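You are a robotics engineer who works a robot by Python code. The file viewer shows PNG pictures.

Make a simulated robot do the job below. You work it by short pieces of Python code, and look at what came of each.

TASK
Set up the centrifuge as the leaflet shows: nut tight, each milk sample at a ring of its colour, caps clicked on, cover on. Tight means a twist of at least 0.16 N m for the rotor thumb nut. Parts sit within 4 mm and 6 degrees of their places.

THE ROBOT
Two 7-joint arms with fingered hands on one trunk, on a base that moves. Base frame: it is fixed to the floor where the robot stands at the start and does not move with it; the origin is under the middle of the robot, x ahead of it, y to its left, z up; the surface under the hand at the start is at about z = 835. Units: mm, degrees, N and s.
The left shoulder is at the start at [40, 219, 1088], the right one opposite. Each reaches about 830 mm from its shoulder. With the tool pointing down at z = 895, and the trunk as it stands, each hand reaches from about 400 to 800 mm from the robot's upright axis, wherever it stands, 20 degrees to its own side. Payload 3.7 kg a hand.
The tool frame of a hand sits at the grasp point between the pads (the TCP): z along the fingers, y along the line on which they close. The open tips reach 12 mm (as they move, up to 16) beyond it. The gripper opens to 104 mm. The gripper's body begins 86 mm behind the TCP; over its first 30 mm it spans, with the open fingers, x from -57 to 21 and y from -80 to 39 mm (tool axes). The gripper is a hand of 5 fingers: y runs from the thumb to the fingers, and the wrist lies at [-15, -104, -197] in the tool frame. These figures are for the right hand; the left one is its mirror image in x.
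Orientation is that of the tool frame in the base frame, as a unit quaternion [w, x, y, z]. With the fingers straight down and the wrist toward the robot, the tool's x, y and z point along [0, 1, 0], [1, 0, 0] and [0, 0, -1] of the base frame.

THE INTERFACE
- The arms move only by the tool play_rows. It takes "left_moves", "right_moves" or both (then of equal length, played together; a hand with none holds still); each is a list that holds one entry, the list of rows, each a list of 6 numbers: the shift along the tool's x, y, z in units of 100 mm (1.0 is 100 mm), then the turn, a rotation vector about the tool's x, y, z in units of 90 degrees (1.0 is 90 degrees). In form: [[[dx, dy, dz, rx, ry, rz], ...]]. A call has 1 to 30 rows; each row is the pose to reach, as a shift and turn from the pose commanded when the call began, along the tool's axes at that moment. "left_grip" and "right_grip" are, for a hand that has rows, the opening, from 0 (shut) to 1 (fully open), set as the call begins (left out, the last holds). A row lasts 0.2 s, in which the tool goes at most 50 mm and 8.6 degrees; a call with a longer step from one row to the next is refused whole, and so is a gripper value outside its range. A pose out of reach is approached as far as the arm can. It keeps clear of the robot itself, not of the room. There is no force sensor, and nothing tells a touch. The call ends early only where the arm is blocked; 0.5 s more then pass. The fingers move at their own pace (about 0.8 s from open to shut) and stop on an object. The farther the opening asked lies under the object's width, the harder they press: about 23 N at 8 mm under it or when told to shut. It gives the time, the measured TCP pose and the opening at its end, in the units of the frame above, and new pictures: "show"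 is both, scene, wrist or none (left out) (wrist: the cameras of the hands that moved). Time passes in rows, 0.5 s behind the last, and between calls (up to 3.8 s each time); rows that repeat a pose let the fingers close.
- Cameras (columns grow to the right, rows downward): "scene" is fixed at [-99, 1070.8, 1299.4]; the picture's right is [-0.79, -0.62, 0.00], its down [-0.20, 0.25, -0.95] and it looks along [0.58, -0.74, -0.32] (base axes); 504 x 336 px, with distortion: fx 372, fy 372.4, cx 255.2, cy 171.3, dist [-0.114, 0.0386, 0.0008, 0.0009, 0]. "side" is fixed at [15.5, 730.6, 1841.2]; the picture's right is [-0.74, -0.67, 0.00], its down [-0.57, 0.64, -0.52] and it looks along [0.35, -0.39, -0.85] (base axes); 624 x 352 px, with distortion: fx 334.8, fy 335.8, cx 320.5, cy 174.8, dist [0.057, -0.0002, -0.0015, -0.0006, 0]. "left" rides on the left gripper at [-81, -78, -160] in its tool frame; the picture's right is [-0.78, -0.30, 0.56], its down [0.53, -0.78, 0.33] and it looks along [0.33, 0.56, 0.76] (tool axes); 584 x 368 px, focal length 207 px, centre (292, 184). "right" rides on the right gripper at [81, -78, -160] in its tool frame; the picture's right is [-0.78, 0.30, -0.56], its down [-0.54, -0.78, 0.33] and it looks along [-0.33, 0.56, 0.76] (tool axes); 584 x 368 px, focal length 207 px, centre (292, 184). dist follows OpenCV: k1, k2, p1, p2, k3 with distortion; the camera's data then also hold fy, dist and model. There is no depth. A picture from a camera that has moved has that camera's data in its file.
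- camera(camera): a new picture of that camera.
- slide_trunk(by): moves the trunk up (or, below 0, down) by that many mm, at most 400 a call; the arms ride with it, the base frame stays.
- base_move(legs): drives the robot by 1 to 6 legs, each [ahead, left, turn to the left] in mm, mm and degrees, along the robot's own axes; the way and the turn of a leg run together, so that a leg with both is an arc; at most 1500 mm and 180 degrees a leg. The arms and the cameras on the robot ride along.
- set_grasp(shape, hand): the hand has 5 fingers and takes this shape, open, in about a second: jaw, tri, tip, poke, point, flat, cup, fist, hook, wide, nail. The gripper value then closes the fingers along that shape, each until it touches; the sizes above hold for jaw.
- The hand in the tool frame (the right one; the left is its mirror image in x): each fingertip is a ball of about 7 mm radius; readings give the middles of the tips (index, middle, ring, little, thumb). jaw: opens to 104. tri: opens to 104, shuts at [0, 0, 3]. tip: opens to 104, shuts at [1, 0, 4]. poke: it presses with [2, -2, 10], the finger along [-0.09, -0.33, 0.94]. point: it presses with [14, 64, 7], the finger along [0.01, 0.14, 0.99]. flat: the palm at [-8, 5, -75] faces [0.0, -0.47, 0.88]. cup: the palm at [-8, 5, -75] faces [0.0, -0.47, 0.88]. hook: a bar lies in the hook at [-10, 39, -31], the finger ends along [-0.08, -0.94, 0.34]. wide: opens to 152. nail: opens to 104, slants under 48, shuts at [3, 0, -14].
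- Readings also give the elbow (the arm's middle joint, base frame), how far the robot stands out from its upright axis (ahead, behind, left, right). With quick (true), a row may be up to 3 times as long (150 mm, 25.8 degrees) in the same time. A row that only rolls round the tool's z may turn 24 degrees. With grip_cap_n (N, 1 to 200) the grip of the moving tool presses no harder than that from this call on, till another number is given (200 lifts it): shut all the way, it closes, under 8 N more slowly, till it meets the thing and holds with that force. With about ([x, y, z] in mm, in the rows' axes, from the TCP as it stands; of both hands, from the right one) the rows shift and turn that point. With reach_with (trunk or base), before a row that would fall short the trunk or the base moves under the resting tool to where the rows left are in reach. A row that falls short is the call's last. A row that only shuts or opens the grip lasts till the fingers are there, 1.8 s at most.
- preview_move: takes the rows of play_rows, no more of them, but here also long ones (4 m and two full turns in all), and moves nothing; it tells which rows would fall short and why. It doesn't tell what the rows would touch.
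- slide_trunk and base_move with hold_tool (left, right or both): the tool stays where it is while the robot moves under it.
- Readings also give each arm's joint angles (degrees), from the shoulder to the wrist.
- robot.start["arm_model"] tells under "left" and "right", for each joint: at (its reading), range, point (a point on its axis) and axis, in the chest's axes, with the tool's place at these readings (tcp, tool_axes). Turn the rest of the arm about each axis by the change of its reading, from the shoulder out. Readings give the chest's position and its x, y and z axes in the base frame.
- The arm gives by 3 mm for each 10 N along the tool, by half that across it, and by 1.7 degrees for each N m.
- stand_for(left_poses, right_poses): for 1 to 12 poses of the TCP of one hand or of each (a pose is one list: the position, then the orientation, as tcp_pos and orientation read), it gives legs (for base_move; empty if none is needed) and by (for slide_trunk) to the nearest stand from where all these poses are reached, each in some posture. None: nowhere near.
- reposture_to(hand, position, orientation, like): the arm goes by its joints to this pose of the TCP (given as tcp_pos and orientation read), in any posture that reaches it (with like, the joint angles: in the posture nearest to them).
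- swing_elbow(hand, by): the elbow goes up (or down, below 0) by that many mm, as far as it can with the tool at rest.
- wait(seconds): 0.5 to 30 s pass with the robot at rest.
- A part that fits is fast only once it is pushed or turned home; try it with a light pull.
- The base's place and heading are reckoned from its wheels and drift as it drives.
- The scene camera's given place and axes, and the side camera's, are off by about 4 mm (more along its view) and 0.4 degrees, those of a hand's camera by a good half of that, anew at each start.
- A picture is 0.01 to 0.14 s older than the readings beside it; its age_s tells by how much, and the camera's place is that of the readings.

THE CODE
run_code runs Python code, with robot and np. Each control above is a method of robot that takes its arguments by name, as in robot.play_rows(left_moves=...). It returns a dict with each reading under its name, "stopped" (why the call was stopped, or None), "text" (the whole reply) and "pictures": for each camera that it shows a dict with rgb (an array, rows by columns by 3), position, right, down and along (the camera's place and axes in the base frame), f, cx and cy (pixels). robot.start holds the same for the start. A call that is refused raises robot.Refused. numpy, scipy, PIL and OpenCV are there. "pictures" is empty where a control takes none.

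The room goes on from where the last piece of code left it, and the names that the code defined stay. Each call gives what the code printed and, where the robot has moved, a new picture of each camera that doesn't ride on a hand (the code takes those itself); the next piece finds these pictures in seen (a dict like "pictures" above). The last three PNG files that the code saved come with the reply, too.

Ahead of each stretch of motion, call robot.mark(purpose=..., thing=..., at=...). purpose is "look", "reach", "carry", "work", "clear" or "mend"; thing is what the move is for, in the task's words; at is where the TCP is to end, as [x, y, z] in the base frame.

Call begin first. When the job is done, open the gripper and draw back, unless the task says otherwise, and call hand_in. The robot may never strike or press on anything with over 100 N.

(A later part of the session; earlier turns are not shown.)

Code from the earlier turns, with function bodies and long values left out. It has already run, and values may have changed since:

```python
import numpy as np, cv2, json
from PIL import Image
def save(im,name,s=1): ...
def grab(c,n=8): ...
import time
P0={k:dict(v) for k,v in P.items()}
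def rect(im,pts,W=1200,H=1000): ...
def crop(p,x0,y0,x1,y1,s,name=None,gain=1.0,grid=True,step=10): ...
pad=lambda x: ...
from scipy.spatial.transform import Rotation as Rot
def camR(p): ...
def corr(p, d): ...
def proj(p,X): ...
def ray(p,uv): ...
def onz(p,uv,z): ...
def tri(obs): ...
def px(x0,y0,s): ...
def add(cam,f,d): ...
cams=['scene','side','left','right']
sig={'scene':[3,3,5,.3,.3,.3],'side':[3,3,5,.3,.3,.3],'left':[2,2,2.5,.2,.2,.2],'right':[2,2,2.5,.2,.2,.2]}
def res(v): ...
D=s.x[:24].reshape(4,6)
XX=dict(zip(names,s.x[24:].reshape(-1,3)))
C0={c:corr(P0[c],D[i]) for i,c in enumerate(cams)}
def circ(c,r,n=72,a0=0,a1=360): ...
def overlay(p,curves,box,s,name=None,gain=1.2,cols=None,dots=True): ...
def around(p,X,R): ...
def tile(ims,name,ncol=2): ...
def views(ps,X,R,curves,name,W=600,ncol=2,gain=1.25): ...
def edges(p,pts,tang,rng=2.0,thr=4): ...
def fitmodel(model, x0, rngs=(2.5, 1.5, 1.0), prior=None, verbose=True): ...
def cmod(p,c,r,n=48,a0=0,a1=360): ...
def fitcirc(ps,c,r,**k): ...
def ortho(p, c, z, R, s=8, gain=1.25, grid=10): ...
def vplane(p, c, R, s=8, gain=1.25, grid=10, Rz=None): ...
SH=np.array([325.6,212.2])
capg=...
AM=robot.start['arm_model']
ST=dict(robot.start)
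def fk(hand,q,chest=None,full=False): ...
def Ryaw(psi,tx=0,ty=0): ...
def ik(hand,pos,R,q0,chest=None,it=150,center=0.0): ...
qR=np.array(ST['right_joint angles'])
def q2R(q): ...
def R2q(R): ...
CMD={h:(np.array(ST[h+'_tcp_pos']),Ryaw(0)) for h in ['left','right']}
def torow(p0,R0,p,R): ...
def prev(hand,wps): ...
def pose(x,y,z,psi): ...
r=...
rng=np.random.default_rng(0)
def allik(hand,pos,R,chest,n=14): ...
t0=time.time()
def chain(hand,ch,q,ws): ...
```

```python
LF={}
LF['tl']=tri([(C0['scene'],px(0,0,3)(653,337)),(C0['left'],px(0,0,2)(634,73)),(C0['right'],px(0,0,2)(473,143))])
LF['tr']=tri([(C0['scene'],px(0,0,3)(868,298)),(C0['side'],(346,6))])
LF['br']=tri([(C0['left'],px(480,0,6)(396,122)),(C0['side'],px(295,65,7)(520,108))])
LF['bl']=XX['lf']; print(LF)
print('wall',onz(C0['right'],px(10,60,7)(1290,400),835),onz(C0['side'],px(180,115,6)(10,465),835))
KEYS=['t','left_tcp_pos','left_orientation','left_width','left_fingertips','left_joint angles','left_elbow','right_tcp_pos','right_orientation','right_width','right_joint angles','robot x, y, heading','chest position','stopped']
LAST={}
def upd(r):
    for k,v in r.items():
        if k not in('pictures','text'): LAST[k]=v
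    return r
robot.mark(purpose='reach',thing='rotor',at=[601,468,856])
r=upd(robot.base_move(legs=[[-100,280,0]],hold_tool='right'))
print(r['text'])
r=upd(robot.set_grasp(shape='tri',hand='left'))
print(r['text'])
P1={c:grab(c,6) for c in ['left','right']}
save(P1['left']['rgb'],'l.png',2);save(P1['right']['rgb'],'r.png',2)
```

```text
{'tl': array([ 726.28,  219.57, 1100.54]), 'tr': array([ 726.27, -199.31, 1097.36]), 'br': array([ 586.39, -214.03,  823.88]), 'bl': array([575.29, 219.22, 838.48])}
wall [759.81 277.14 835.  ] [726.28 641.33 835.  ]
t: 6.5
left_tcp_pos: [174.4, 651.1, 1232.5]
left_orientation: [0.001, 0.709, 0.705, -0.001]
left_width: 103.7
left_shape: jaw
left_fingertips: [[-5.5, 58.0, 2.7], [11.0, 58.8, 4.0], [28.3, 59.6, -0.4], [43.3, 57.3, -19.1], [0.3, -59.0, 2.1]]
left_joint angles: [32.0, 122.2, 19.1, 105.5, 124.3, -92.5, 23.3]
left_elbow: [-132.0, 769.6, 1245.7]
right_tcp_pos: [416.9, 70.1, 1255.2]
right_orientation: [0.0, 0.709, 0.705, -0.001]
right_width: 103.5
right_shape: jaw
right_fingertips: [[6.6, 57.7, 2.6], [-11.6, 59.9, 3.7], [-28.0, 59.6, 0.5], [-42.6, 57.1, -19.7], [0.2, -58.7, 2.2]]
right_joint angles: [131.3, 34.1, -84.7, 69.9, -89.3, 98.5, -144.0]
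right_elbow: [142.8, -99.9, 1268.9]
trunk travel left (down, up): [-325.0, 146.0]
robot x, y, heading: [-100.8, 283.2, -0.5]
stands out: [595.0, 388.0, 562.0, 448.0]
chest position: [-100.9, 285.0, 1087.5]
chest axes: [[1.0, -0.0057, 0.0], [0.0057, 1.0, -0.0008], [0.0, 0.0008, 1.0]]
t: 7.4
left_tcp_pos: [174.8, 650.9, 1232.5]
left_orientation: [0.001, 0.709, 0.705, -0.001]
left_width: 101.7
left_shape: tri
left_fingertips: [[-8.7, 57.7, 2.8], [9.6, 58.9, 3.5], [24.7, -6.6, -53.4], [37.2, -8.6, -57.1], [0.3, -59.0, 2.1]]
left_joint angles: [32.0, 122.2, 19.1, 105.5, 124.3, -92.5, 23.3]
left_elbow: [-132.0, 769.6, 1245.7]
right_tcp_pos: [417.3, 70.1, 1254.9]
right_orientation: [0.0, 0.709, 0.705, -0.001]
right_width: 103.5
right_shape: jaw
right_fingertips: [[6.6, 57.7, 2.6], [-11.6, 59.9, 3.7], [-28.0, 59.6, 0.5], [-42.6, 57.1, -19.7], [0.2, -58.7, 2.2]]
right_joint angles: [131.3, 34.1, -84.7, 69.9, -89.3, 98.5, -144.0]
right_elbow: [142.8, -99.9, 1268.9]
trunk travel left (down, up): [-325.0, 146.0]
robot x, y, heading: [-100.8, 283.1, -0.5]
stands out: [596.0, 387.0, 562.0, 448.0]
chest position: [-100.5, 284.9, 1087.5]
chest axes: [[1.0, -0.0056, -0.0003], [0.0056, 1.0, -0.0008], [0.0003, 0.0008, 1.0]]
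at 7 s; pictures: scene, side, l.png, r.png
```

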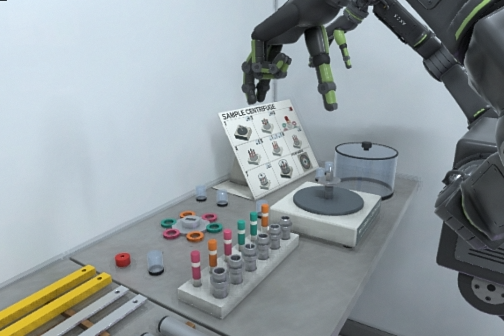

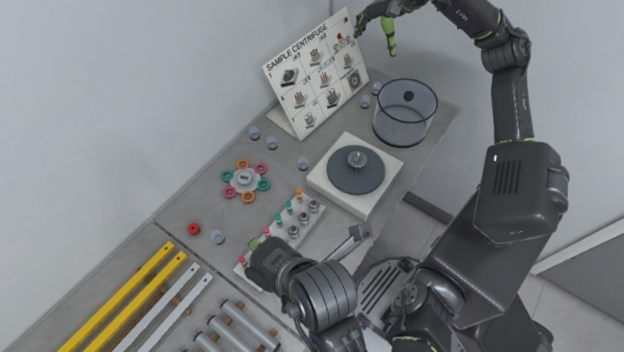

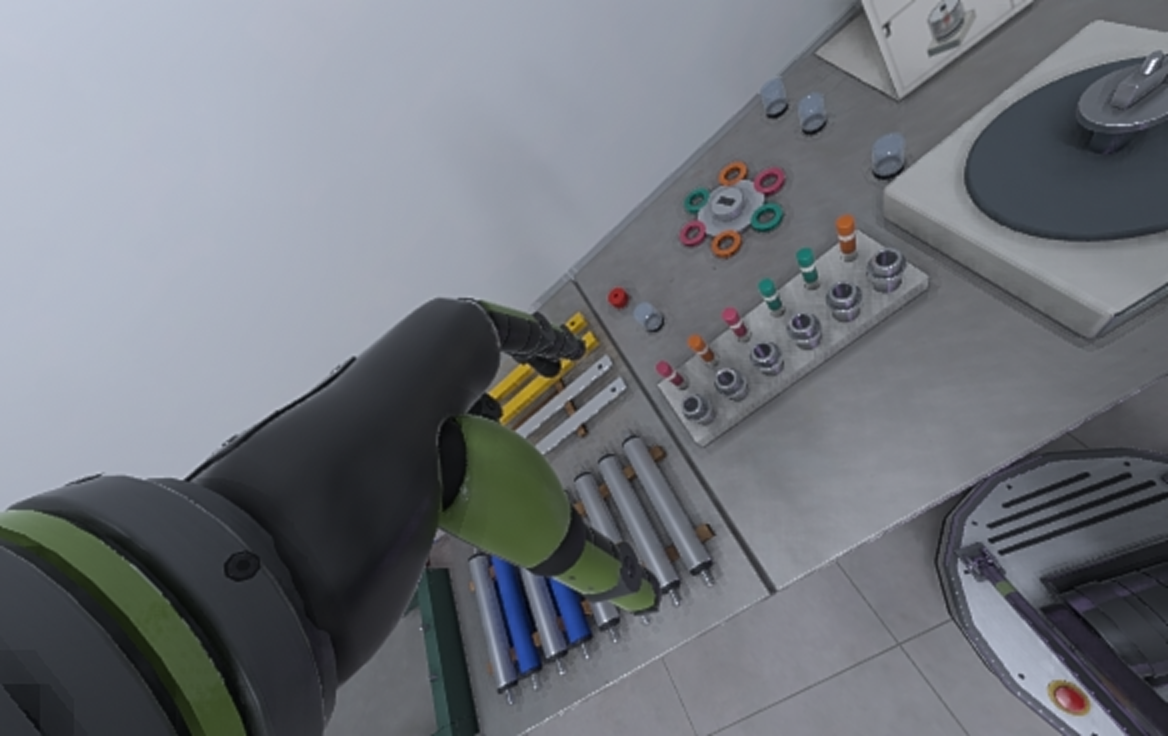

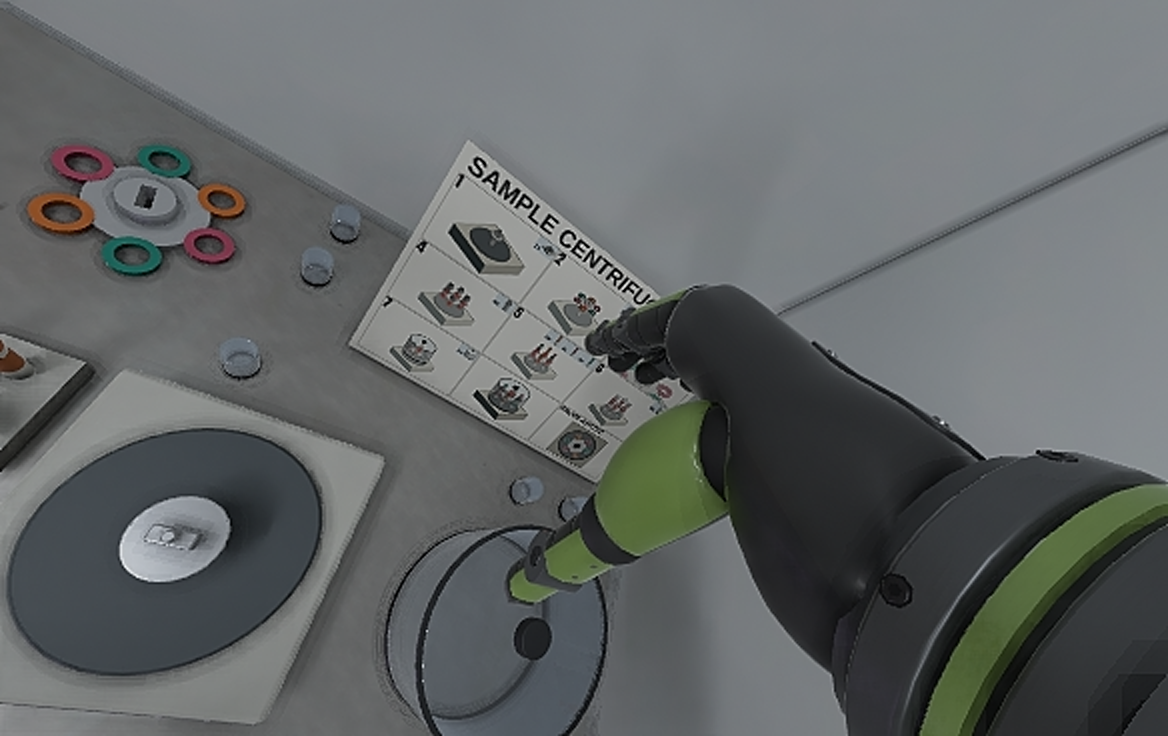

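```python
EZ=np.array([0,0,1.])
def arc(c,r,a0,a1,n):
    a=np.radians(np.linspace(a0,a1,n+2)[1:-1]); u=np.stack([np.cos(a),np.sin(a),0*a],1)
    return np.array(c,float)+r*u, np.stack([-u[:,1],u[:,0],0*a],1)
def seg(a,b,n):
    a=np.array(a,float);b=np.array(b,float);t=np.linspace(0,1,n+2)[1:-1,None]
    return a+(b-a)*t, np.tile((b-a)/np.linalg.norm(b-a),(n,1))
def azto(p,c): 
    d=p['position']-np.array([c[0],c[1],0]); return np.degrees(np.arctan2(d[1],d[0])),np.hypot(d[0],d[1])
def cylo(p,c,r,z0,z1,n=10,parts='tbs'):
    az,d=azto(p,c); h=np.degrees(np.arccos(min(r/d,.99))); out=[]
    if 't' in parts: out.append(arc([c[0],c[1],z1],r,az+h,az+360-h,n))
    if 'n' in parts: out.append(arc([c[0],c[1],z1],r,az-h,az+h,n))
    if 'b' in parts: out.append(arc([c[0],c[1],z0],r,az-h,az+h,n))
    if 's' in parts:
        for sg in(1,-1):
            a=np.radians(az+sg*h); e=np.array([c[0]+r*np.cos(a),c[1]+r*np.sin(a)])
            out.append(seg([*e,z0],[*e,z1],max(2,n//2)))
    return out
def dirv(a): return np.array([np.cos(np.radians(a)),np.sin(np.radians(a))])
PAR=dict(zt=835,sx=325.6,sy=212.2,syaw=6.6,bh=117.5,bz=895,dr=97,dz=900.5,fr=30,fz=959,ft=3,
 rx=601.2,ry=468,ryaw=26.4,rp=66.5,ro=22,ri=13.2,rz=841.8,hr=23,hz=857,nx=581.1,ny=695,nr=16.5,nz=855.5,bkz=914.3,bri=9.6,tz=933.6,tr=8.5,
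 kx=369.,ky=532.,kyaw=6.6,kw=52.5,kl=156,kz=860)
for i in range(1,7):
    PAR['b%dx'%i],PAR['b%dy'%i]=XX['b%d'%i][:2]; PAR['t%dx'%i],PAR['t%dy'%i]=XX['t%d'%i][:2]
def f_base(P,p):
    c=np.array([P['sx'],P['sy']]);o=[]
    co=[np.r_[c+P['bh']*2**.5*dirv(P['syaw']+45+90*k),P['bz']] for k in range(5)]
    for k in range(4):
        nrm=dirv(P['syaw']+90+90*k)
        if np.dot(p['position0'][:2]-co[k][:2],nrm)<0: o.append(seg(co[k],co[k+1],14))
    return o
def f_disc(P,p): return cylo(p,[P['sx'],P['sy']],P['dr'],P['bz'],P['dz'],24,'tb') if np.hypot(*(p['position0'][:2]-SH))>100 else [arc([P['sx'],P['sy'],P['dz']],P['dr'],0,360,48)]
def f_flange(P,p): return cylo(p,[P['sx'],P['sy']],P['fr'],P['fz']-P['ft'],P['fz'],14,'tb')
def f_rotor(P,p):
    o=[];c=np.array([P['rx'],P['ry']])
    for k in range(6):
        e=c+P['rp']*dirv(P['ryaw']+60*k)
        o+=cylo(p,e,P['ro'],P['zt'],P['rz'],8,'t'); o.append(arc([*e,P['rz']],P['ri'],0,360,14))
    return o
def f_nut(P,p): return cylo(p,[P['nx'],P['ny']],P['nr'],P['zt'],P['nz'],10,'tbs')
def f_b(i): return lambda P,p:[arc([P['b%dx'%i],P['b%dy'%i],P['bkz']],P['bri'],0,360,14)]
def f_t(i): return lambda P,p:cylo(p,[P['t%dx'%i],P['t%dy'%i]],P['tr'],P['tz']-16,P['tz'],8,'ts')
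FEAT=dict(base=f_base,disc=f_disc,flange=f_flange,rotor=f_rotor,nut=f_nut)
for i in range(1,7): FEAT['b%d'%i]=f_b(i);FEAT['t%d'%i]=f_t(i)
SIG={k:(20 if k not in('ft',) else 1) for k in PAR}; SIG['zt']=1.5
for k in['kx','ky','kyaw','kw','kl','kz']: del PAR[k],SIG[k]
PRI=dict(PAR)
def addpar(k,v,s,pri=0): PAR[k]=v;SIG[k]=s;PRI[k]=pri
for i,c in enumerate(cams):
    for j in range(6): addpar('%s%d'%(c,j),D[i,j],sig[c][j])
def addstation(n,c):
    STC[n]=np.array(c,float)
    for j,s_ in enumerate([6,6,.6]): addpar('st%d_%d'%(n,j),0,s_)
STC={}; addstation(1,[-100,283,0])
def stT(P,n):
    # reading -> world
    if n==0: return np.eye(3),np.zeros(3)
    R=Rot.from_euler('z',P['st%d_2'%n],degrees=True).as_matrix()
    return R,STC[n]-R@STC[n]+[P['st%d_0'%n],P['st%d_1'%n],0]
PICS={}
def addpic(name,p,cam,st,feats):
    PICS[name]=dict(p=p,cam=cam,st=st,feats=feats)
    if cam in('left','right'):
        for j in range(6): addpar('%s_%d'%(name,j),0,.5 if j<3 else .12)
def wcam(name,P=None):
    P=P or PAR; e=PICS[name]; d=np.array([P['%s%d'%(e['cam'],j)] for j in range(6)])
    if e['cam'] in('left','right'):
        d=d+[P['%s_%d'%(name,j)] for j in range(6)]
    q=corr(e['p'],d)
    if e['cam'] in('left','right'):
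        R,t=stT(P,e['st']); q['position']=R@q['position']+t
        for k in('right','down','along'): q[k]=R@q[k]
    q['position0']=np.array(e['p']['position'])
    return q
def picpts(name,P):
    q=wcam(name,P); L=[x for f in PICS[name]['feats'] for x in FEAT[f](P,q)]
    return q,np.vstack([l[0] for l in L]),np.vstack([l[1] for l in L])
def handmask(p,uv):
    # rough: dark or hand-green pixels are left to the robust loss
    return np.ones(len(uv),bool)
EDG={}
def BA(pics,free,rngs=(2,1.2,.9),redo=None,verbose=True):
    free=[k for k in free if k in PAR]
    for rg in rngs:
        for n in pics:
            if n not in EDG or redo is None or n in redo:
                q,pts,tg=picpts(n,PAR); EDG[n]=edges(q,pts,tg,rg,thr=8)
        def rp(n,P):
            q,pts,tg=picpts(n,P); e,nn,ok=EDG[n]
            return ((proj(q,pts)-e)*nn).sum(1)[ok]
        for it in range(3):
            Hm=np.diag([1/SIG[k]**2 for k in free]); g=np.array([(PAR[k]-PRI[k])/SIG[k]**2 for k in free])
            for n in pics:
                class Spy(dict):
                    used=set()
                    def __getitem__(s,k): s.used.add(k); return dict.__getitem__(s,k)
                sp=Spy(PAR); r0=rp(n,sp); idx=[i for i,k in enumerate(free) if k in sp.used]
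                J=np.zeros((len(r0),len(idx)))
                for jj,i in enumerate(idx):
                    k=free[i];PAR[k]+=1e-3; J[:,jj]=(rp(n,PAR)-r0)/1e-3; PAR[k]-=1e-3
                w=1/(1+(r0/(.25*max(1,rg)))**2)/0.6**2
                Hm[np.ix_(idx,idx)]+=J.T@(J*w[:,None]); g[idx]+=J.T@(w*r0)
            dx=-np.linalg.solve(Hm,g)
            for k,d_ in zip(free,dx): PAR[k]+=d_
    if verbose: print({n:(len(rp(n,PAR)),round(float(np.median(np.abs(rp(n,PAR)))),2)) for n in pics})
    return dict(zip(free,np.sqrt(np.diag(np.linalg.inv(Hm)))))
def show(name,box=None,s=2,fn=None,extra=[],gain=1.2):
    q,pts,tg=picpts(name,PAR)
    return overlay(q,[pts]+extra,box or (0,0,700,400),s,fn,gain)
def pp(keys,sd=None): print(', '.join('%s %.2f'%(k,PAR[k])+('±%.2f'%sd[k] if sd and k in sd else '') for k in keys))
BS=['b%d'%i for i in range(1,7)];TS=['t%d'%i for i in range(1,7)]
addpic('sc0',P0['scene'],'scene',0,['base','disc','rotor','nut']+BS+TS)
addpic('sd0',P0['side'],'side',0,['rotor','nut']+BS+TS)
addpic('sd1',grab('side',3),'side',0,['base','disc','flange','rotor','nut']+BS[3:]+TS[3:])
addpic('l0',P0['left'],'left',0,['base','disc','flange','rotor','nut']+BS[3:]+TS[2:])
addpic('r0',P0['right'],'right',0,['base','disc','flange','rotor'])
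addpic('l1',P1['left'],'left',1,['base','disc','flange','rotor','nut']+BS+TS)
addpic('r1',P1['right'],'right',1,['base','disc','flange','rotor'])
show('l1',(280,0,584,240),4,'a.png');show('r1',(0,50,220,368),3,'b.png');
```

```text
at 7 s; pictures: a.png, b.png
```

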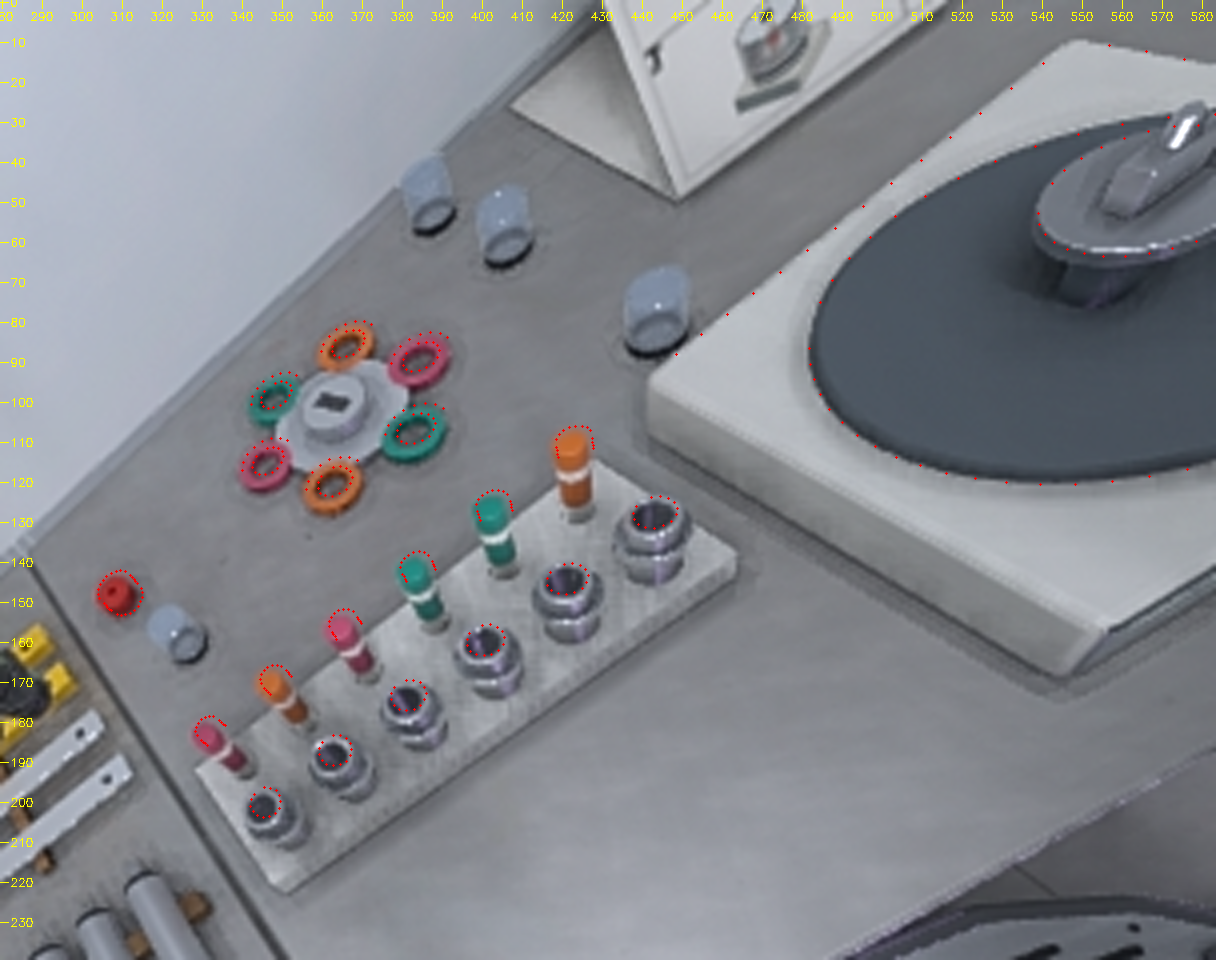

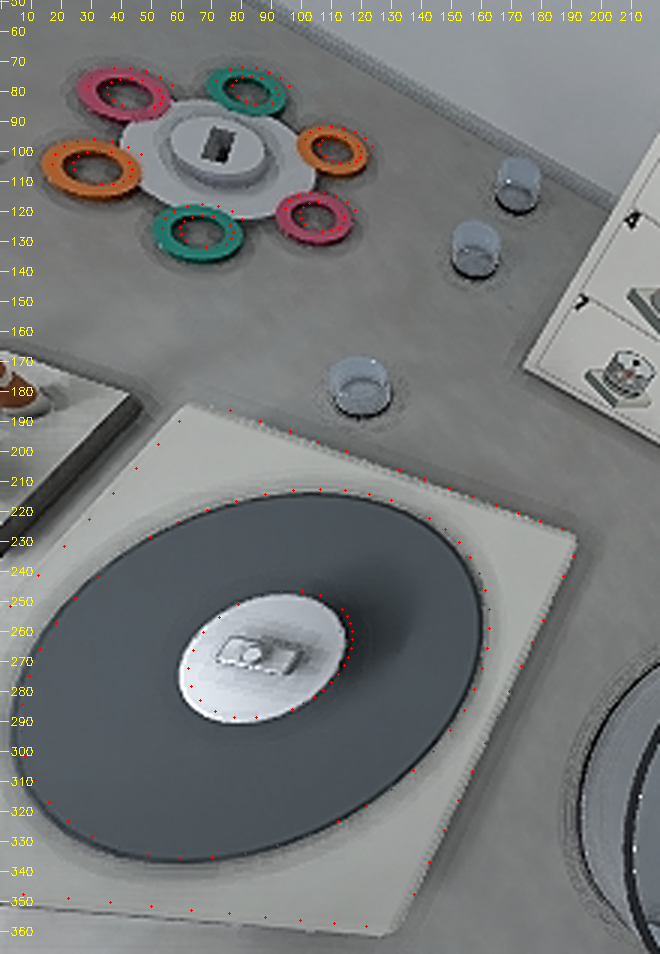

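```python
t0=time.time()
BA(['l1','r1'],['st1_0','st1_1','st1_2'],rngs=(3,2,1.5))
sd=BA(list(PICS),list(PAR),rngs=(1.5,1.2,1.0))
print(time.time()-t0)
def rep(sd=None):
    pp([k for k in PAR if '_' not in k and not k.startswith(tuple(cams))],sd)
    for c in cams: pp([c+str(j) for j in range(6)],sd)
    pp([k for k in PAR if k.startswith('st')],sd)
rep(sd)
for n in ['l0','r0','l1','r1']: print(n,np.array([PAR['%s_%d'%(n,j)] for j in range(6)]))
show('l1',(280,0,584,240),4,'a.png');show('r1',(0,50,220,368),3,'b.png');show('sc0',(105,175,390,320),5,'c.png');
ch=LAST['chest position']
qa=np.array(LAST['left_joint angles'])
qb,err,mg,el=ik('left',np.array([601,468,930.]),Ryaw(20),[87,23,-91,54,56,-67,64],ch,center=.2);print(qb,err,el)
for t in np.linspace(0,1,11):
    p,R,pts,ax=fk('left',qa+(qb-qa)*t,ch,True); print(p.round(0),R[:,2].round(2),pts[3].round(0))
```

```text
{'l1': (334, 0.32), 'r1': (237, 0.45)}
{'sc0': (387, 0.13), 'sd0': (331, 0.1), 'sd1': (344, 0.1), 'l0': (376, 0.1), 'r0': (250, 0.11), 'l1': (397, 0.11), 'r1': (253, 0.11)}
16.69670581817627
zt 836.02±1.31, sx 326.00±1.54, sy 211.78±1.46, syaw 6.62±0.15, bh 118.58±0.36, bz 897.69±1.44, dr 95.80±0.29, dz 906.66±1.49, fr 29.80±0.15, fz 962.99±1.45, ft 2.61±0.73, rx 602.51±1.90, ry 467.82±1.67, ryaw 26.34±0.14, rp 66.33±0.20, ro 21.96±0.16, ri 13.28±0.09, rz 842.18±1.45, hr 23.00±20.00, hz 857.00±20.00, nx 583.91±1.96, ny 695.23±1.87, nr 16.09±0.24, nz 853.88±1.49, bkz 913.34±1.28, bri 9.06±0.11, tz 932.28±1.26, tr 8.30±0.12, b1x 311.72±1.60, b1y 659.01±1.64, t1x 367.88±1.62, t1y 665.52±1.65, b2x 317.84±1.57, b2y 607.39±1.58, t2x 373.86±1.61, t2y 613.76±1.60, b3x 323.88±1.56, b3y 555.61±1.54, t3x 379.74±1.57, t3y 561.88±1.56, b4x 329.85±1.53, b4y 503.72±1.49, t4x 385.52±1.56, t4y 510.06±1.52, b5x 335.95±1.53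, b5y 451.90±1.48, t5x 391.62±1.56, t5y 458.40±1.50, b6x 341.83±1.54, b6y 400.01±1.47, t6x 397.62±1.56, t6y 406.78±1.49
scene0 -2.14±1.89, scene1 2.12±1.74, scene2 -4.01±2.61, scene3 0.44±0.09, scene4 -0.10±0.12, scene5 -0.09±0.09
side0 -1.34±1.89, side1 0.01±2.03, side2 -1.60±2.41, side3 0.04±0.11, side4 0.04±0.11, side5 0.04±0.11
left0 1.35±1.30, left1 -1.17±1.36, left2 -0.89±1.38, left3 0.15±0.11, left4 -0.06±0.11, left5 -0.13±0.11
right0 -1.20±1.59, right1 1.17±1.43, right2 0.94±1.42, right3 -0.03±0.11, right4 0.09±0.12, right5 0.07±0.12
st1_0 1.50±0.84, st1_1 -1.19±1.13, st1_2 -0.10±0.11
l0 [ 0.02 -0.15  0.22  0.01 -0.04 -0.06]
r0 [-0.    0.25 -0.16 -0.01 -0.05 -0.04]
l1 [ 0.07  0.07 -0.25  0.04  0.02  0.01]
r1 [-0.07 -0.18  0.2  -0.    0.09  0.06]
[ 93.33  20.03 -88.43  53.66  60.36 -72.59  57.4 ] 0.00015185051616680524 [ 243.68  591.77 1106.32]
[ 172.  652. 1234.] [ 0. -0. -1.] [-137.  767. 1246.]
[ 207.  705. 1210.] [ 0.06 -0.22 -0.97] [-120.  795. 1196.]
[ 250.  743. 1167.] [ 0.09 -0.39 -0.91] [ -91.  812. 1148.]
[ 301.  758. 1114.] [ 0.08 -0.52 -0.85] [ -51.  819. 1106.]
[ 356.  748. 1057.] [ 0.05 -0.6  -0.8 ] [  -4.  814. 1073.]
[ 411.  715. 1004.] [-0.01 -0.63 -0.78] [  48.  798. 1051.]
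[460. 666. 959.] [-0.07 -0.6  -0.79] [ 100.  772. 1041.]
[502. 610. 927.] [-0.12 -0.53 -0.84] [ 149.  737. 1043.]
[538. 556. 909.] [-0.14 -0.4  -0.91] [ 191.  694. 1056.]
[570. 508. 909.] [-0.1  -0.21 -0.97] [ 223.  645. 1078.]
[601. 468. 930.] [ 0. -0. -1.] [ 244.  592. 1106.]
at 7 s; pictures: a.png, b.png, c.png
```

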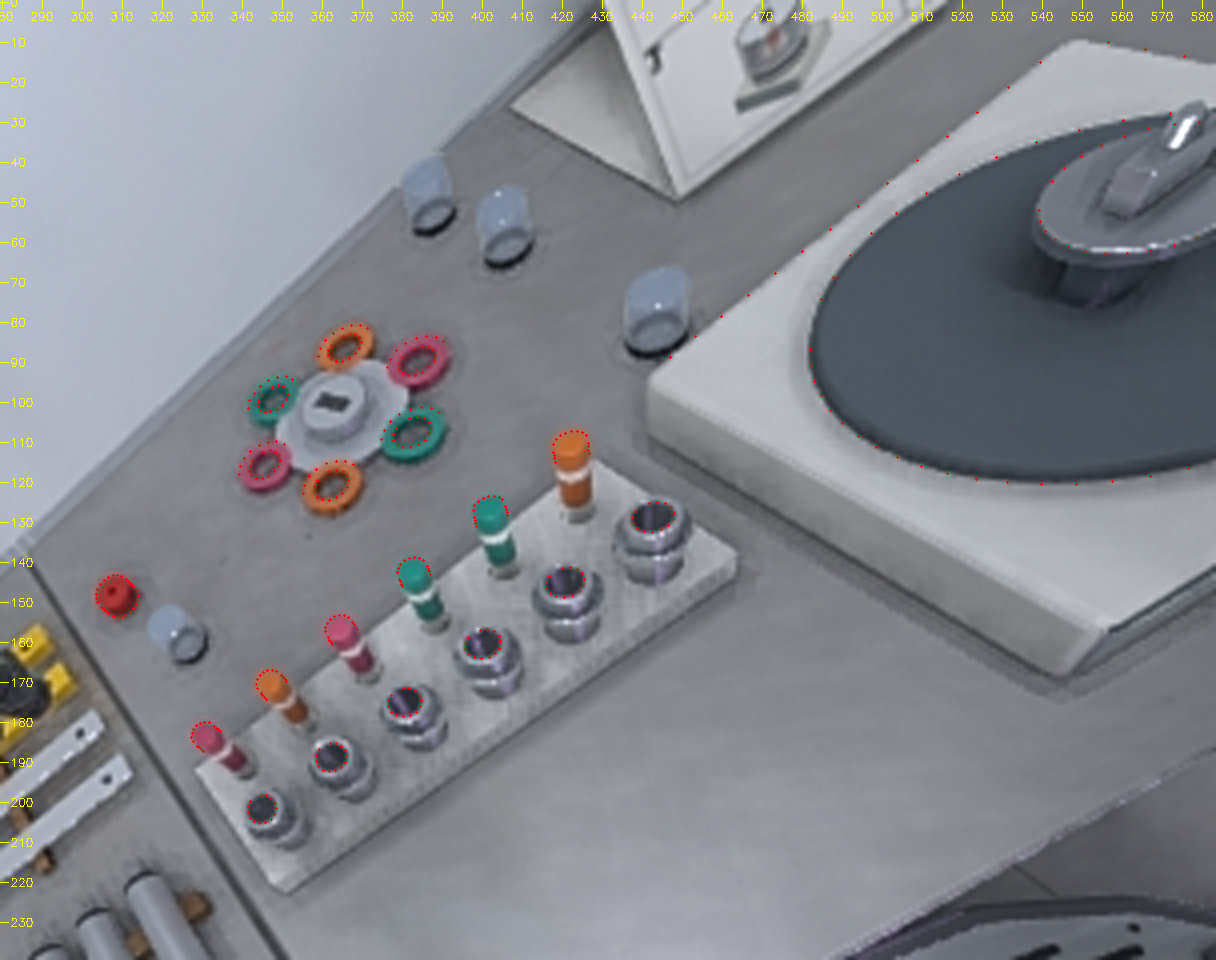

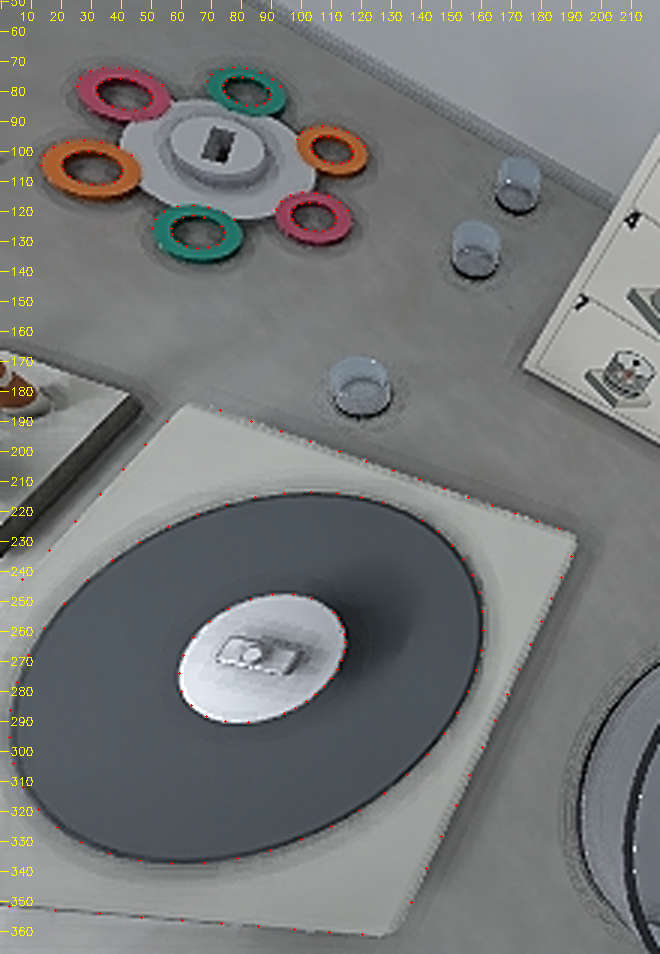

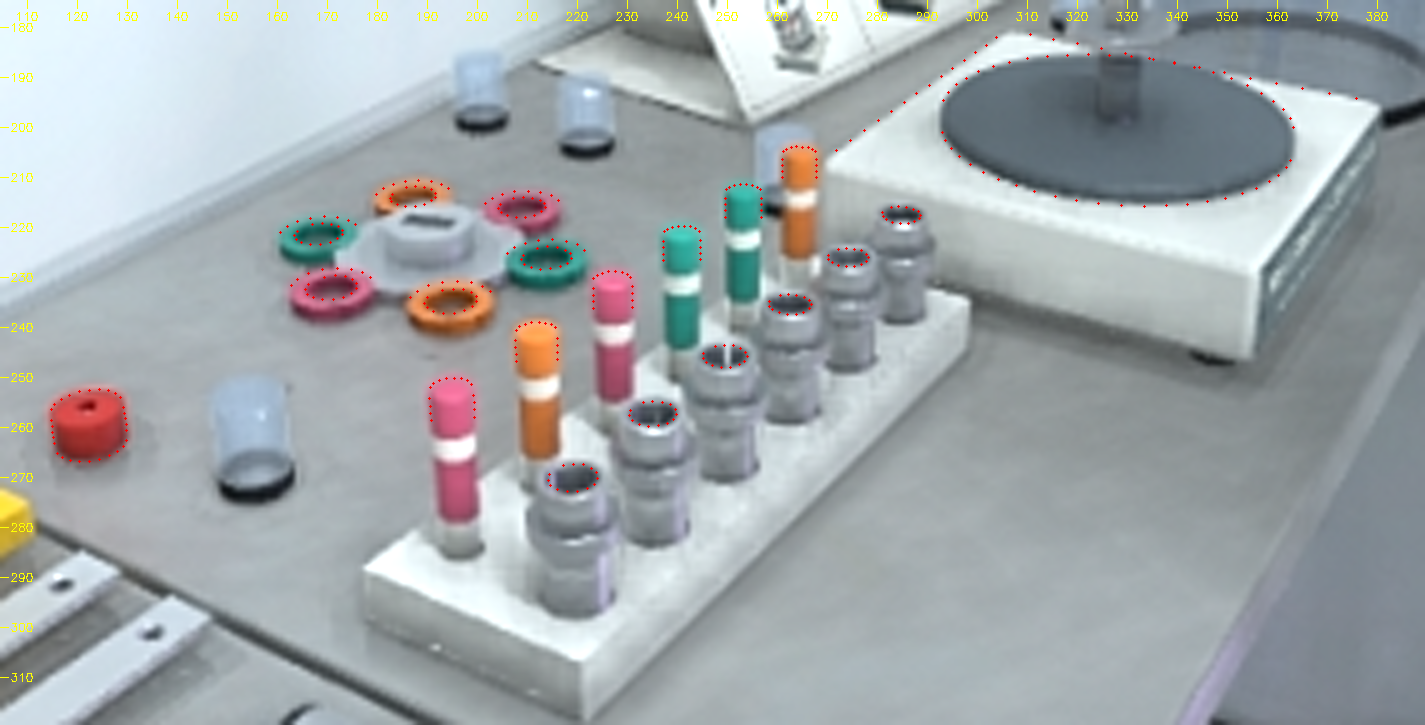

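```python
STN=1
def w2r(pos,R):
    Rs,t=stT(PAR,STN); return Rs.T@(np.array(pos,float)-t),Rs.T@R
def r2w(pos,R):
    Rs,t=stT(PAR,STN); return Rs@np.array(pos,float)+t,Rs@R
def tcp(hand):
    return r2w(LAST[hand+'_tcp_pos'],q2R(LAST[hand+'_orientation']))
def yawof(R): return np.degrees(np.arctan2(R[1,1],R[0,1]))
def status(hand='left'):
    p,R=tcp(hand); cp,cR=r2w(*CMD[hand])
    print('t',LAST['t'],hand,'tcp',p,'yaw %.1f'%yawof(R),'zaxis',np.degrees(R[:2,2]),'| cmd',cp,'yaw %.1f'%yawof(cR),'w',LAST[hand+'_width'],'stopped',LAST['stopped'])
    print('   tips',LAST[hand+'_fingertips'],'q',np.round(LAST[hand+'_joint angles']))
def plan(hand,wps,blend=25,vmax=.92,acc=.3,vend=None):
    # wps: (x,y,z,yaw[,tx,ty]) world, optional dict speed: (wp, vmax in mm/row)
    p0,R0=CMD[hand]; P_=[p0];Rs=[R0];V=[]
    for w in wps:
        v=None
        if isinstance(w[0],(list,tuple,np.ndarray)): w,v=w
        p,R=w2r(w[:3],Ryaw(*w[3:])); P_.append(p);Rs.append(R);V.append(vmax if v is None else v/50)
    # unwrapped rotation vectors relative to start
    rv=[np.zeros(3)]
    for a,b in zip(Rs[:-1],Rs[1:]):
        g=rv[-1]+Rot.from_matrix(a.T@b).as_rotvec(); e=Rot.from_matrix(R0.T@b).as_rotvec()
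        n=np.linalg.norm(e)
        if n>1e-6 and np.linalg.norm(e*(1-2*np.pi/n)-g)<np.linalg.norm(e-g): e=e*(1-2*np.pi/n)
        rv.append(e)
    Q=np.array([np.r_[R0.T@(p-p0)/50,np.degrees(r_)/8.6] for p,r_ in zip(P_,rv)])
    nrm=lambda d:np.maximum(np.linalg.norm(d[...,:3],axis=-1),np.linalg.norm(d[...,3:],axis=-1))
    pts=[Q[0]];vl=[V[0]]
    bl=blend if np.ndim(blend) else [blend]*len(Q)
    for i in range(1,len(Q)):
        a=pts[-1]
        if i<len(Q)-1 and bl[i-1]>0:
            l0=nrm(Q[i]-Q[i-1]);l1=nrm(Q[i+1]-Q[i]);b=min(bl[i-1]/50,l0*(.5 if i>1 else 1),l1*(.5 if i<len(Q)-2 else 1))
            A=Q[i]-(Q[i]-Q[i-1])*b/max(l0,1e-9);B=Q[i]+(Q[i+1]-Q[i])*b/max(l1,1e-9)
            for t in np.linspace(0,1,60)[1:]: pts.append(a+(A-a)*t);vl.append(V[i-1])
            for t in np.linspace(0,1,30)[1:]: pts.append((1-t)**2*A+2*t*(1-t)*Q[i]+t*t*B);vl.append(max(V[i-1],V[i]))
        else:
            for t in np.linspace(0,1,60)[1:]: pts.append(a+(Q[i]-a)*t);vl.append(V[i-1])
    pts=np.array(pts);vl=np.array(vl);ds=nrm(np.diff(pts,axis=0))
    if ds.sum()<1e-6: return [[0.]*6],(P_[-1],Rs[-1])
    v=vl.copy();v[0]=min(v[0],.12);v[-1]=min(v[-1],.06)
    for i in range(1,len(v)): v[i]=min(v[i],np.sqrt(v[i-1]**2+2*acc*ds[i-1]))
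    for i in range(len(v)-2,-1,-1): v[i]=min(v[i],np.sqrt(v[i+1]**2+2*acc*ds[i]))
    T=np.r_[0,np.cumsum(ds/(.5*(v[1:]+v[:-1])))]; n=max(1,int(np.ceil(T[-1])))
    tt=np.linspace(0,T[-1],n+1)[1:]
    rows=np.stack([np.interp(tt,T,pts[:,k]) for k in range(6)],1)*np.r_[[.5]*3,[8.6/90]*3]
    return rows.tolist(),(P_[-1],Rs[-1])
def play(hand,rows,grip=None,**kw):
    a={hand+'_moves':[rows]}
    if grip is not None: a[hand+'_grip']=float(grip)
    r=upd(robot.play_rows(**a,**kw))
    p0,R0=CMD[hand]; e=np.array(rows[-1])
    CMD[hand]=(p0+R0@e[:3]*100,R0@Rot.from_rotvec(np.radians(e[3:]*90)).as_matrix())
    if r['stopped'] or 'short' in r['text']: print('!!!',r['text'])
    return r
def go(hand,wps,grip=None,hold=0,quiet=False,kw={},**k):
    rows,end=plan(hand,wps,**k); rows+= [rows[-1]]*hold
    assert len(rows)<=30,len(rows)
    r=play(hand,rows,grip,**kw)
    if not quiet: print(len(rows),'rows',end=' '); status(hand)
    return r
def gripto(hand,g,n=1,quiet=False,**kw):
    r=play(hand,[[0.]*6]*n,g,**kw)
    if not quiet: status(hand)
    return r
def repost(hand,w,like):
    p,R=w2r(w[:3],Ryaw(*w[3:]))
    r=upd(robot.reposture_to(hand=hand,position=[float(x) for x in p],orientation=R2q(R),like=[float(x) for x in like]))
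    CMD[hand]=(p,R); status(hand); return r
CMD['right']=(np.array(LAST['right_tcp_pos']),q2R(LAST['right_orientation']))
RX=np.array([PAR['rx'],PAR['ry']])
qb,err,mg,el=ik('left',np.array([*RX,975.]),Ryaw(20),[80,25,-75,54,50,-70,60],LAST['chest position'],center=.2);print(qb,el)
robot.mark(purpose='reach',thing='rotor',at=[602,468,856])
r=repost('left',[*RX,975,20],qb); print(r['text'])
p=grab('left',6); save(p['rgb'],'l.png',2)
addpic('l2',p,'left',1,['rotor','disc','flange','base'])
```

```text
[ 92.42  17.81 -74.99  50.48  52.85 -80.06  51.02] [ 246.79  580.51 1106.27]
t 12.2 left tcp [601.92 468.62 974.9 ] yaw 19.9 zaxis [-0.03  0.16] | cmd [602.51 467.82 975.  ] yaw 20.0 w 101.7 stopped None
   tips [[-8.7, 57.7, 2.8], [9.6, 58.9, 3.5], [25.3, -7.1, -54.3], [36.6, -8.7, -60.9], [0.8, -59.6, 1.9]] q [ 90.  19. -70.  53.  49. -83.  51.]
t: 12.2
left_tcp_pos: [600.1, 471.0, 974.9]
left_orientation: [-0.001, 0.573, 0.819, 0.001]
left_width: 101.7
left_shape: tri
left_fingertips: [[-8.7, 57.7, 2.8], [9.6, 58.9, 3.5], [25.3, -7.1, -54.3], [36.6, -8.7, -60.9], [0.8, -59.6, 1.9]]
left_joint angles: [90.3, 18.9, -69.9, 53.3, 48.8, -82.8, 50.6]
left_elbow: [245.6, 585.4, 1093.6]
right_tcp_pos: [417.7, 68.1, 1253.7]
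right_orientation: [-0.001, 0.709, 0.705, -0.001]
right_width: 103.5
right_shape: jaw
right_fingertips: [[6.6, 57.7, 2.6], [-11.6, 59.9, 3.7], [-28.0, 59.6, 0.5], [-42.6, 57.1, -19.7], [0.2, -58.7, 2.2]]
right_joint angles: [131.5, 34.2, -84.6, 70.3, -89.2, 98.7, -143.8]
right_elbow: [137.7, -100.6, 1269.2]
trunk travel left (down, up): [-325.0, 146.0]
robot x, y, heading: [-100.8, 283.1, -0.5]
stands out: [771.0, 386.0, 380.0, 450.0]
chest position: [-98.2, 282.9, 1086.7]
chest axes: [[1.0, -0.0057, -0.0026], [0.0057, 1.0, 0.0003], [0.0026, -0.0003, 1.0]]
at 12 s; pictures: scene, side, l.png
```

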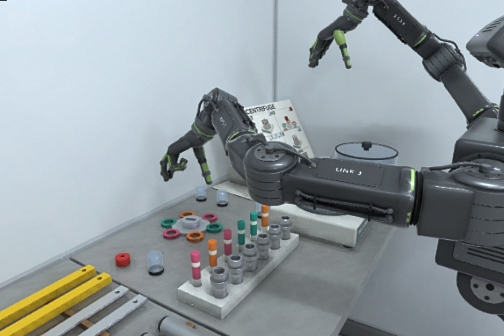

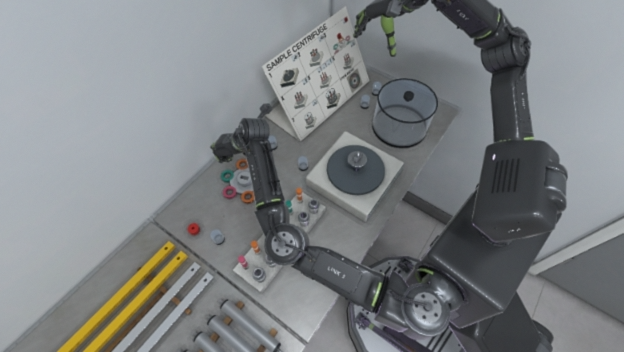

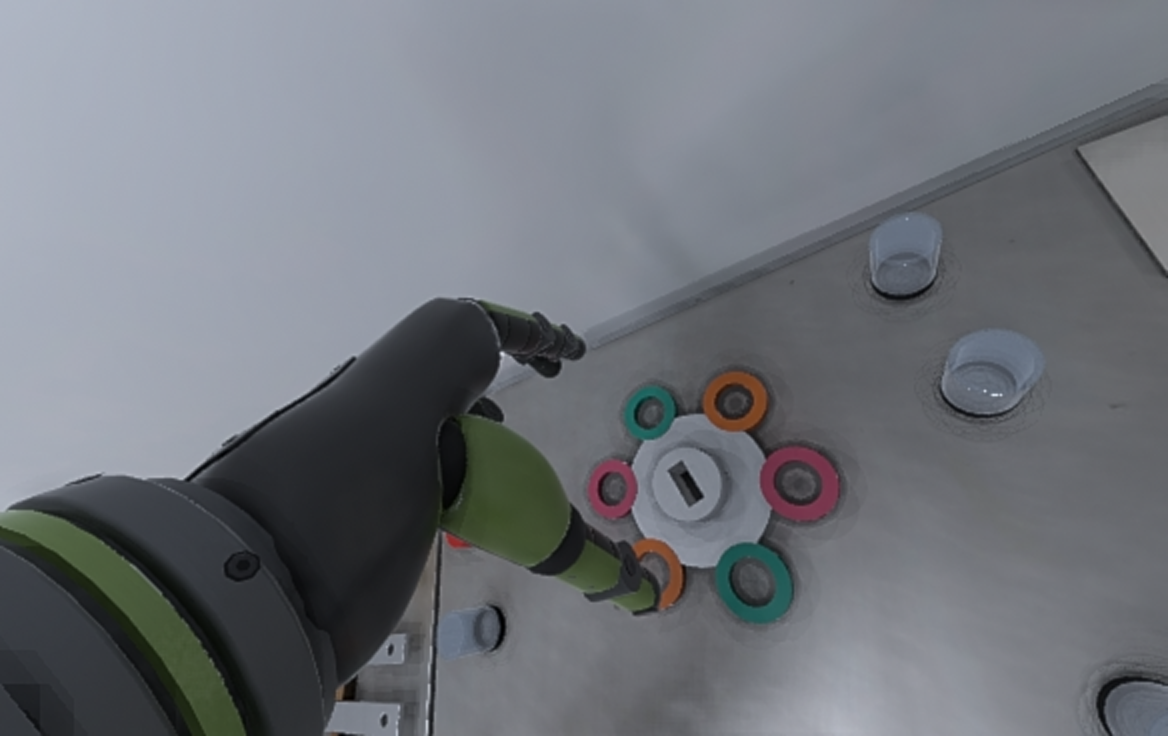

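```python
for k,v in dict(sl=14.2,sw=6,plr=51.5,plz=840).items(): addpar(k,v,3,v)
def rectf(c,yaw,a,b,z,n=5):
    u=dirv(yaw);v=dirv(yaw+90);c=np.array(c)
    co=[np.r_[c+sa*a*u+sb*b*v,z] for sa,sb in[(1,1),(-1,1),(-1,-1),(1,-1),(1,1)]]
    return [seg(co[k],co[k+1],n if k%2==0 else max(2,n//2)) for k in range(4)]
FEAT['hub']=lambda P,p:[arc([P['rx'],P['ry'],P['hz']],P['hr'],0,360,24)]+rectf([P['rx'],P['ry']],P['ryaw'],P['sl'],P['sw'],P['hz'],8)
CAPS='ABCDEF'
for n,g in zip(CAPS,capg): addpar('c%sx'%n,g[0],20,g[0]);addpar('c%sy'%n,g[1],20,g[1])
addpar('cr',16.5,2,16.5);addpar('cbr',15.5,2,15.5);addpar('ch',45,5,45)
def f_c(n): return lambda P,p:cylo(p,[P['c%sx'%n],P['c%sy'%n]],P['cr'],P['zt'],P['zt']+5,12,'b')+cylo(p,[P['c%sx'%n],P['c%sy'%n]],P['cbr'],P['zt']+8,P['zt']+P['ch'],10,'ts')
for n in CAPS: FEAT['c'+n]=f_c(n)
PICS['l2']['feats']=['rotor','hub','cA','cB']
for n in ['l0','r0','l1','r1','sd0','sd1']: PICS[n]['feats']+=['hub','cA','cB','cC']
PICS['sc0']['feats']+=['cA','cB','cD']
for n in ['sd0','l1']: PICS[n]['feats']+=['cD']
for n in ['sd1','r0','r1','l0']: PICS[n]['feats']+=['cE']
PICS['sd1']['feats']+=['cF']
BA(list(PICS),['c%s%s'%(n,a) for n in CAPS for a in 'xy']+['ch'],rngs=(2.5,1.5))
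sd=BA(list(PICS),list(PAR),rngs=(1.5,1.0)); rep(sd)
print(np.array([PAR['l2_%d'%j] for j in range(6)]))
show('l2',(280,90,540,320),5,'a.png');
q=wcam('l2');Image.fromarray(ortho(q,[PAR['rx'],PAR['ry']],PAR['hz'],35,14,grid=5)).save('b.png')
```

```text
{'sc0': (463, 0.2), 'sd0': (474, 0.13), 'sd1': (524, 0.1), 'l0': (518, 0.1), 'r0': (418, 0.2), 'l1': (555, 0.17), 'r1': (417, 0.2), 'l2': (192, 0.7)}
{'sc0': (452, 0.18), 'sd0': (482, 0.12), 'sd1': (529, 0.12), 'l0': (540, 0.12), 'r0': (421, 0.11), 'l1': (559, 0.12), 'r1': (420, 0.11), 'l2': (210, 0.14)}
zt 837.15±1.14, sx 326.06±1.39, sy 211.48±1.36, syaw 6.58±0.15, bh 118.78±0.28, bz 895.19±1.22, dr 96.07±0.21, dz 903.94±1.23, fr 29.87±0.13, fz 960.79±1.28, ft 2.65±0.73, rx 602.52±1.46, ry 467.52±1.42, ryaw 26.34±0.13, rp 66.34±0.14, ro 21.94±0.12, ri 13.34±0.07, rz 840.61±1.16, hr 24.07±0.13, hz 855.47±1.15, nx 583.44±1.59, ny 695.03±1.43, nr 16.37±0.23, nz 853.12±1.32, bkz 911.94±1.14, bri 9.06±0.11, tz 930.92±1.14, tr 8.31±0.11, b1x 312.38±1.42, b1y 659.03±1.32, t1x 368.43±1.43, t1y 665.36±1.31, b2x 318.36±1.39, b2y 607.32±1.31, t2x 374.26±1.42, t2y 613.60±1.31, b3x 324.28±1.39, b3y 555.60±1.31, t3x 380.05±1.37, t3y 561.76±1.31, b4x 330.12±1.35, b4y 503.80±1.30, t4x 385.75±1.36, t4y 509.97±1.31, b5x 336.09±1.36, b5y 451.94±1.31, t5x 391.67±1.36, t5y 458.39±1.32, b6x 341.83±1.36, b6y 400.09±1.33, t6x 397.64±1.37, t6y 406.78±1.33, sl 14.30±0.22, sw 6.31±0.13, plr 51.50±3.00, plz 840.00±3.00, cAx 721.49±1.60, cAy 314.59±1.58, cBx 640.67±1.51, cBy 302.26±1.51, cCx 493.95±1.42, cCy 291.77±1.41, cDx 503.36±1.56, cDy 663.03±1.40, cEx 510.14±1.70, cEy -84.25±1.80, cFx 519.16±2.09, cFy -171.32±2.32, cr 15.68±0.23, cbr 16.37±0.12, ch 37.61±0.57
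scene0 -3.13±1.76, scene1 2.12±1.63, scene2 -2.40±1.91, scene3 0.34±0.08, scene4 -0.03±0.10, scene5 0.00±0.08
side0 -1.68±1.74, side1 -0.31±1.86, side2 -0.12±1.77, side3 -0.02±0.09, side4 0.07±0.09, side5 0.13±0.10
left0 2.19±1.18, left1 -1.84±1.25, left2 0.39±1.25, left3 0.12±0.10, left4 -0.06±0.10, left5 0.01±0.10
right0 -1.75±1.44, right1 1.62±1.34, right2 1.64±1.34, right3 -0.04±0.10, right4 0.14±0.11, right5 0.03±0.11
st1_0 1.84±0.74, st1_1 -0.99±1.04, st1_2 -0.06±0.10
[-0.07  0.05  0.35  0.02 -0.03  0.02]
at 12 s; pictures: a.png, b.png
```

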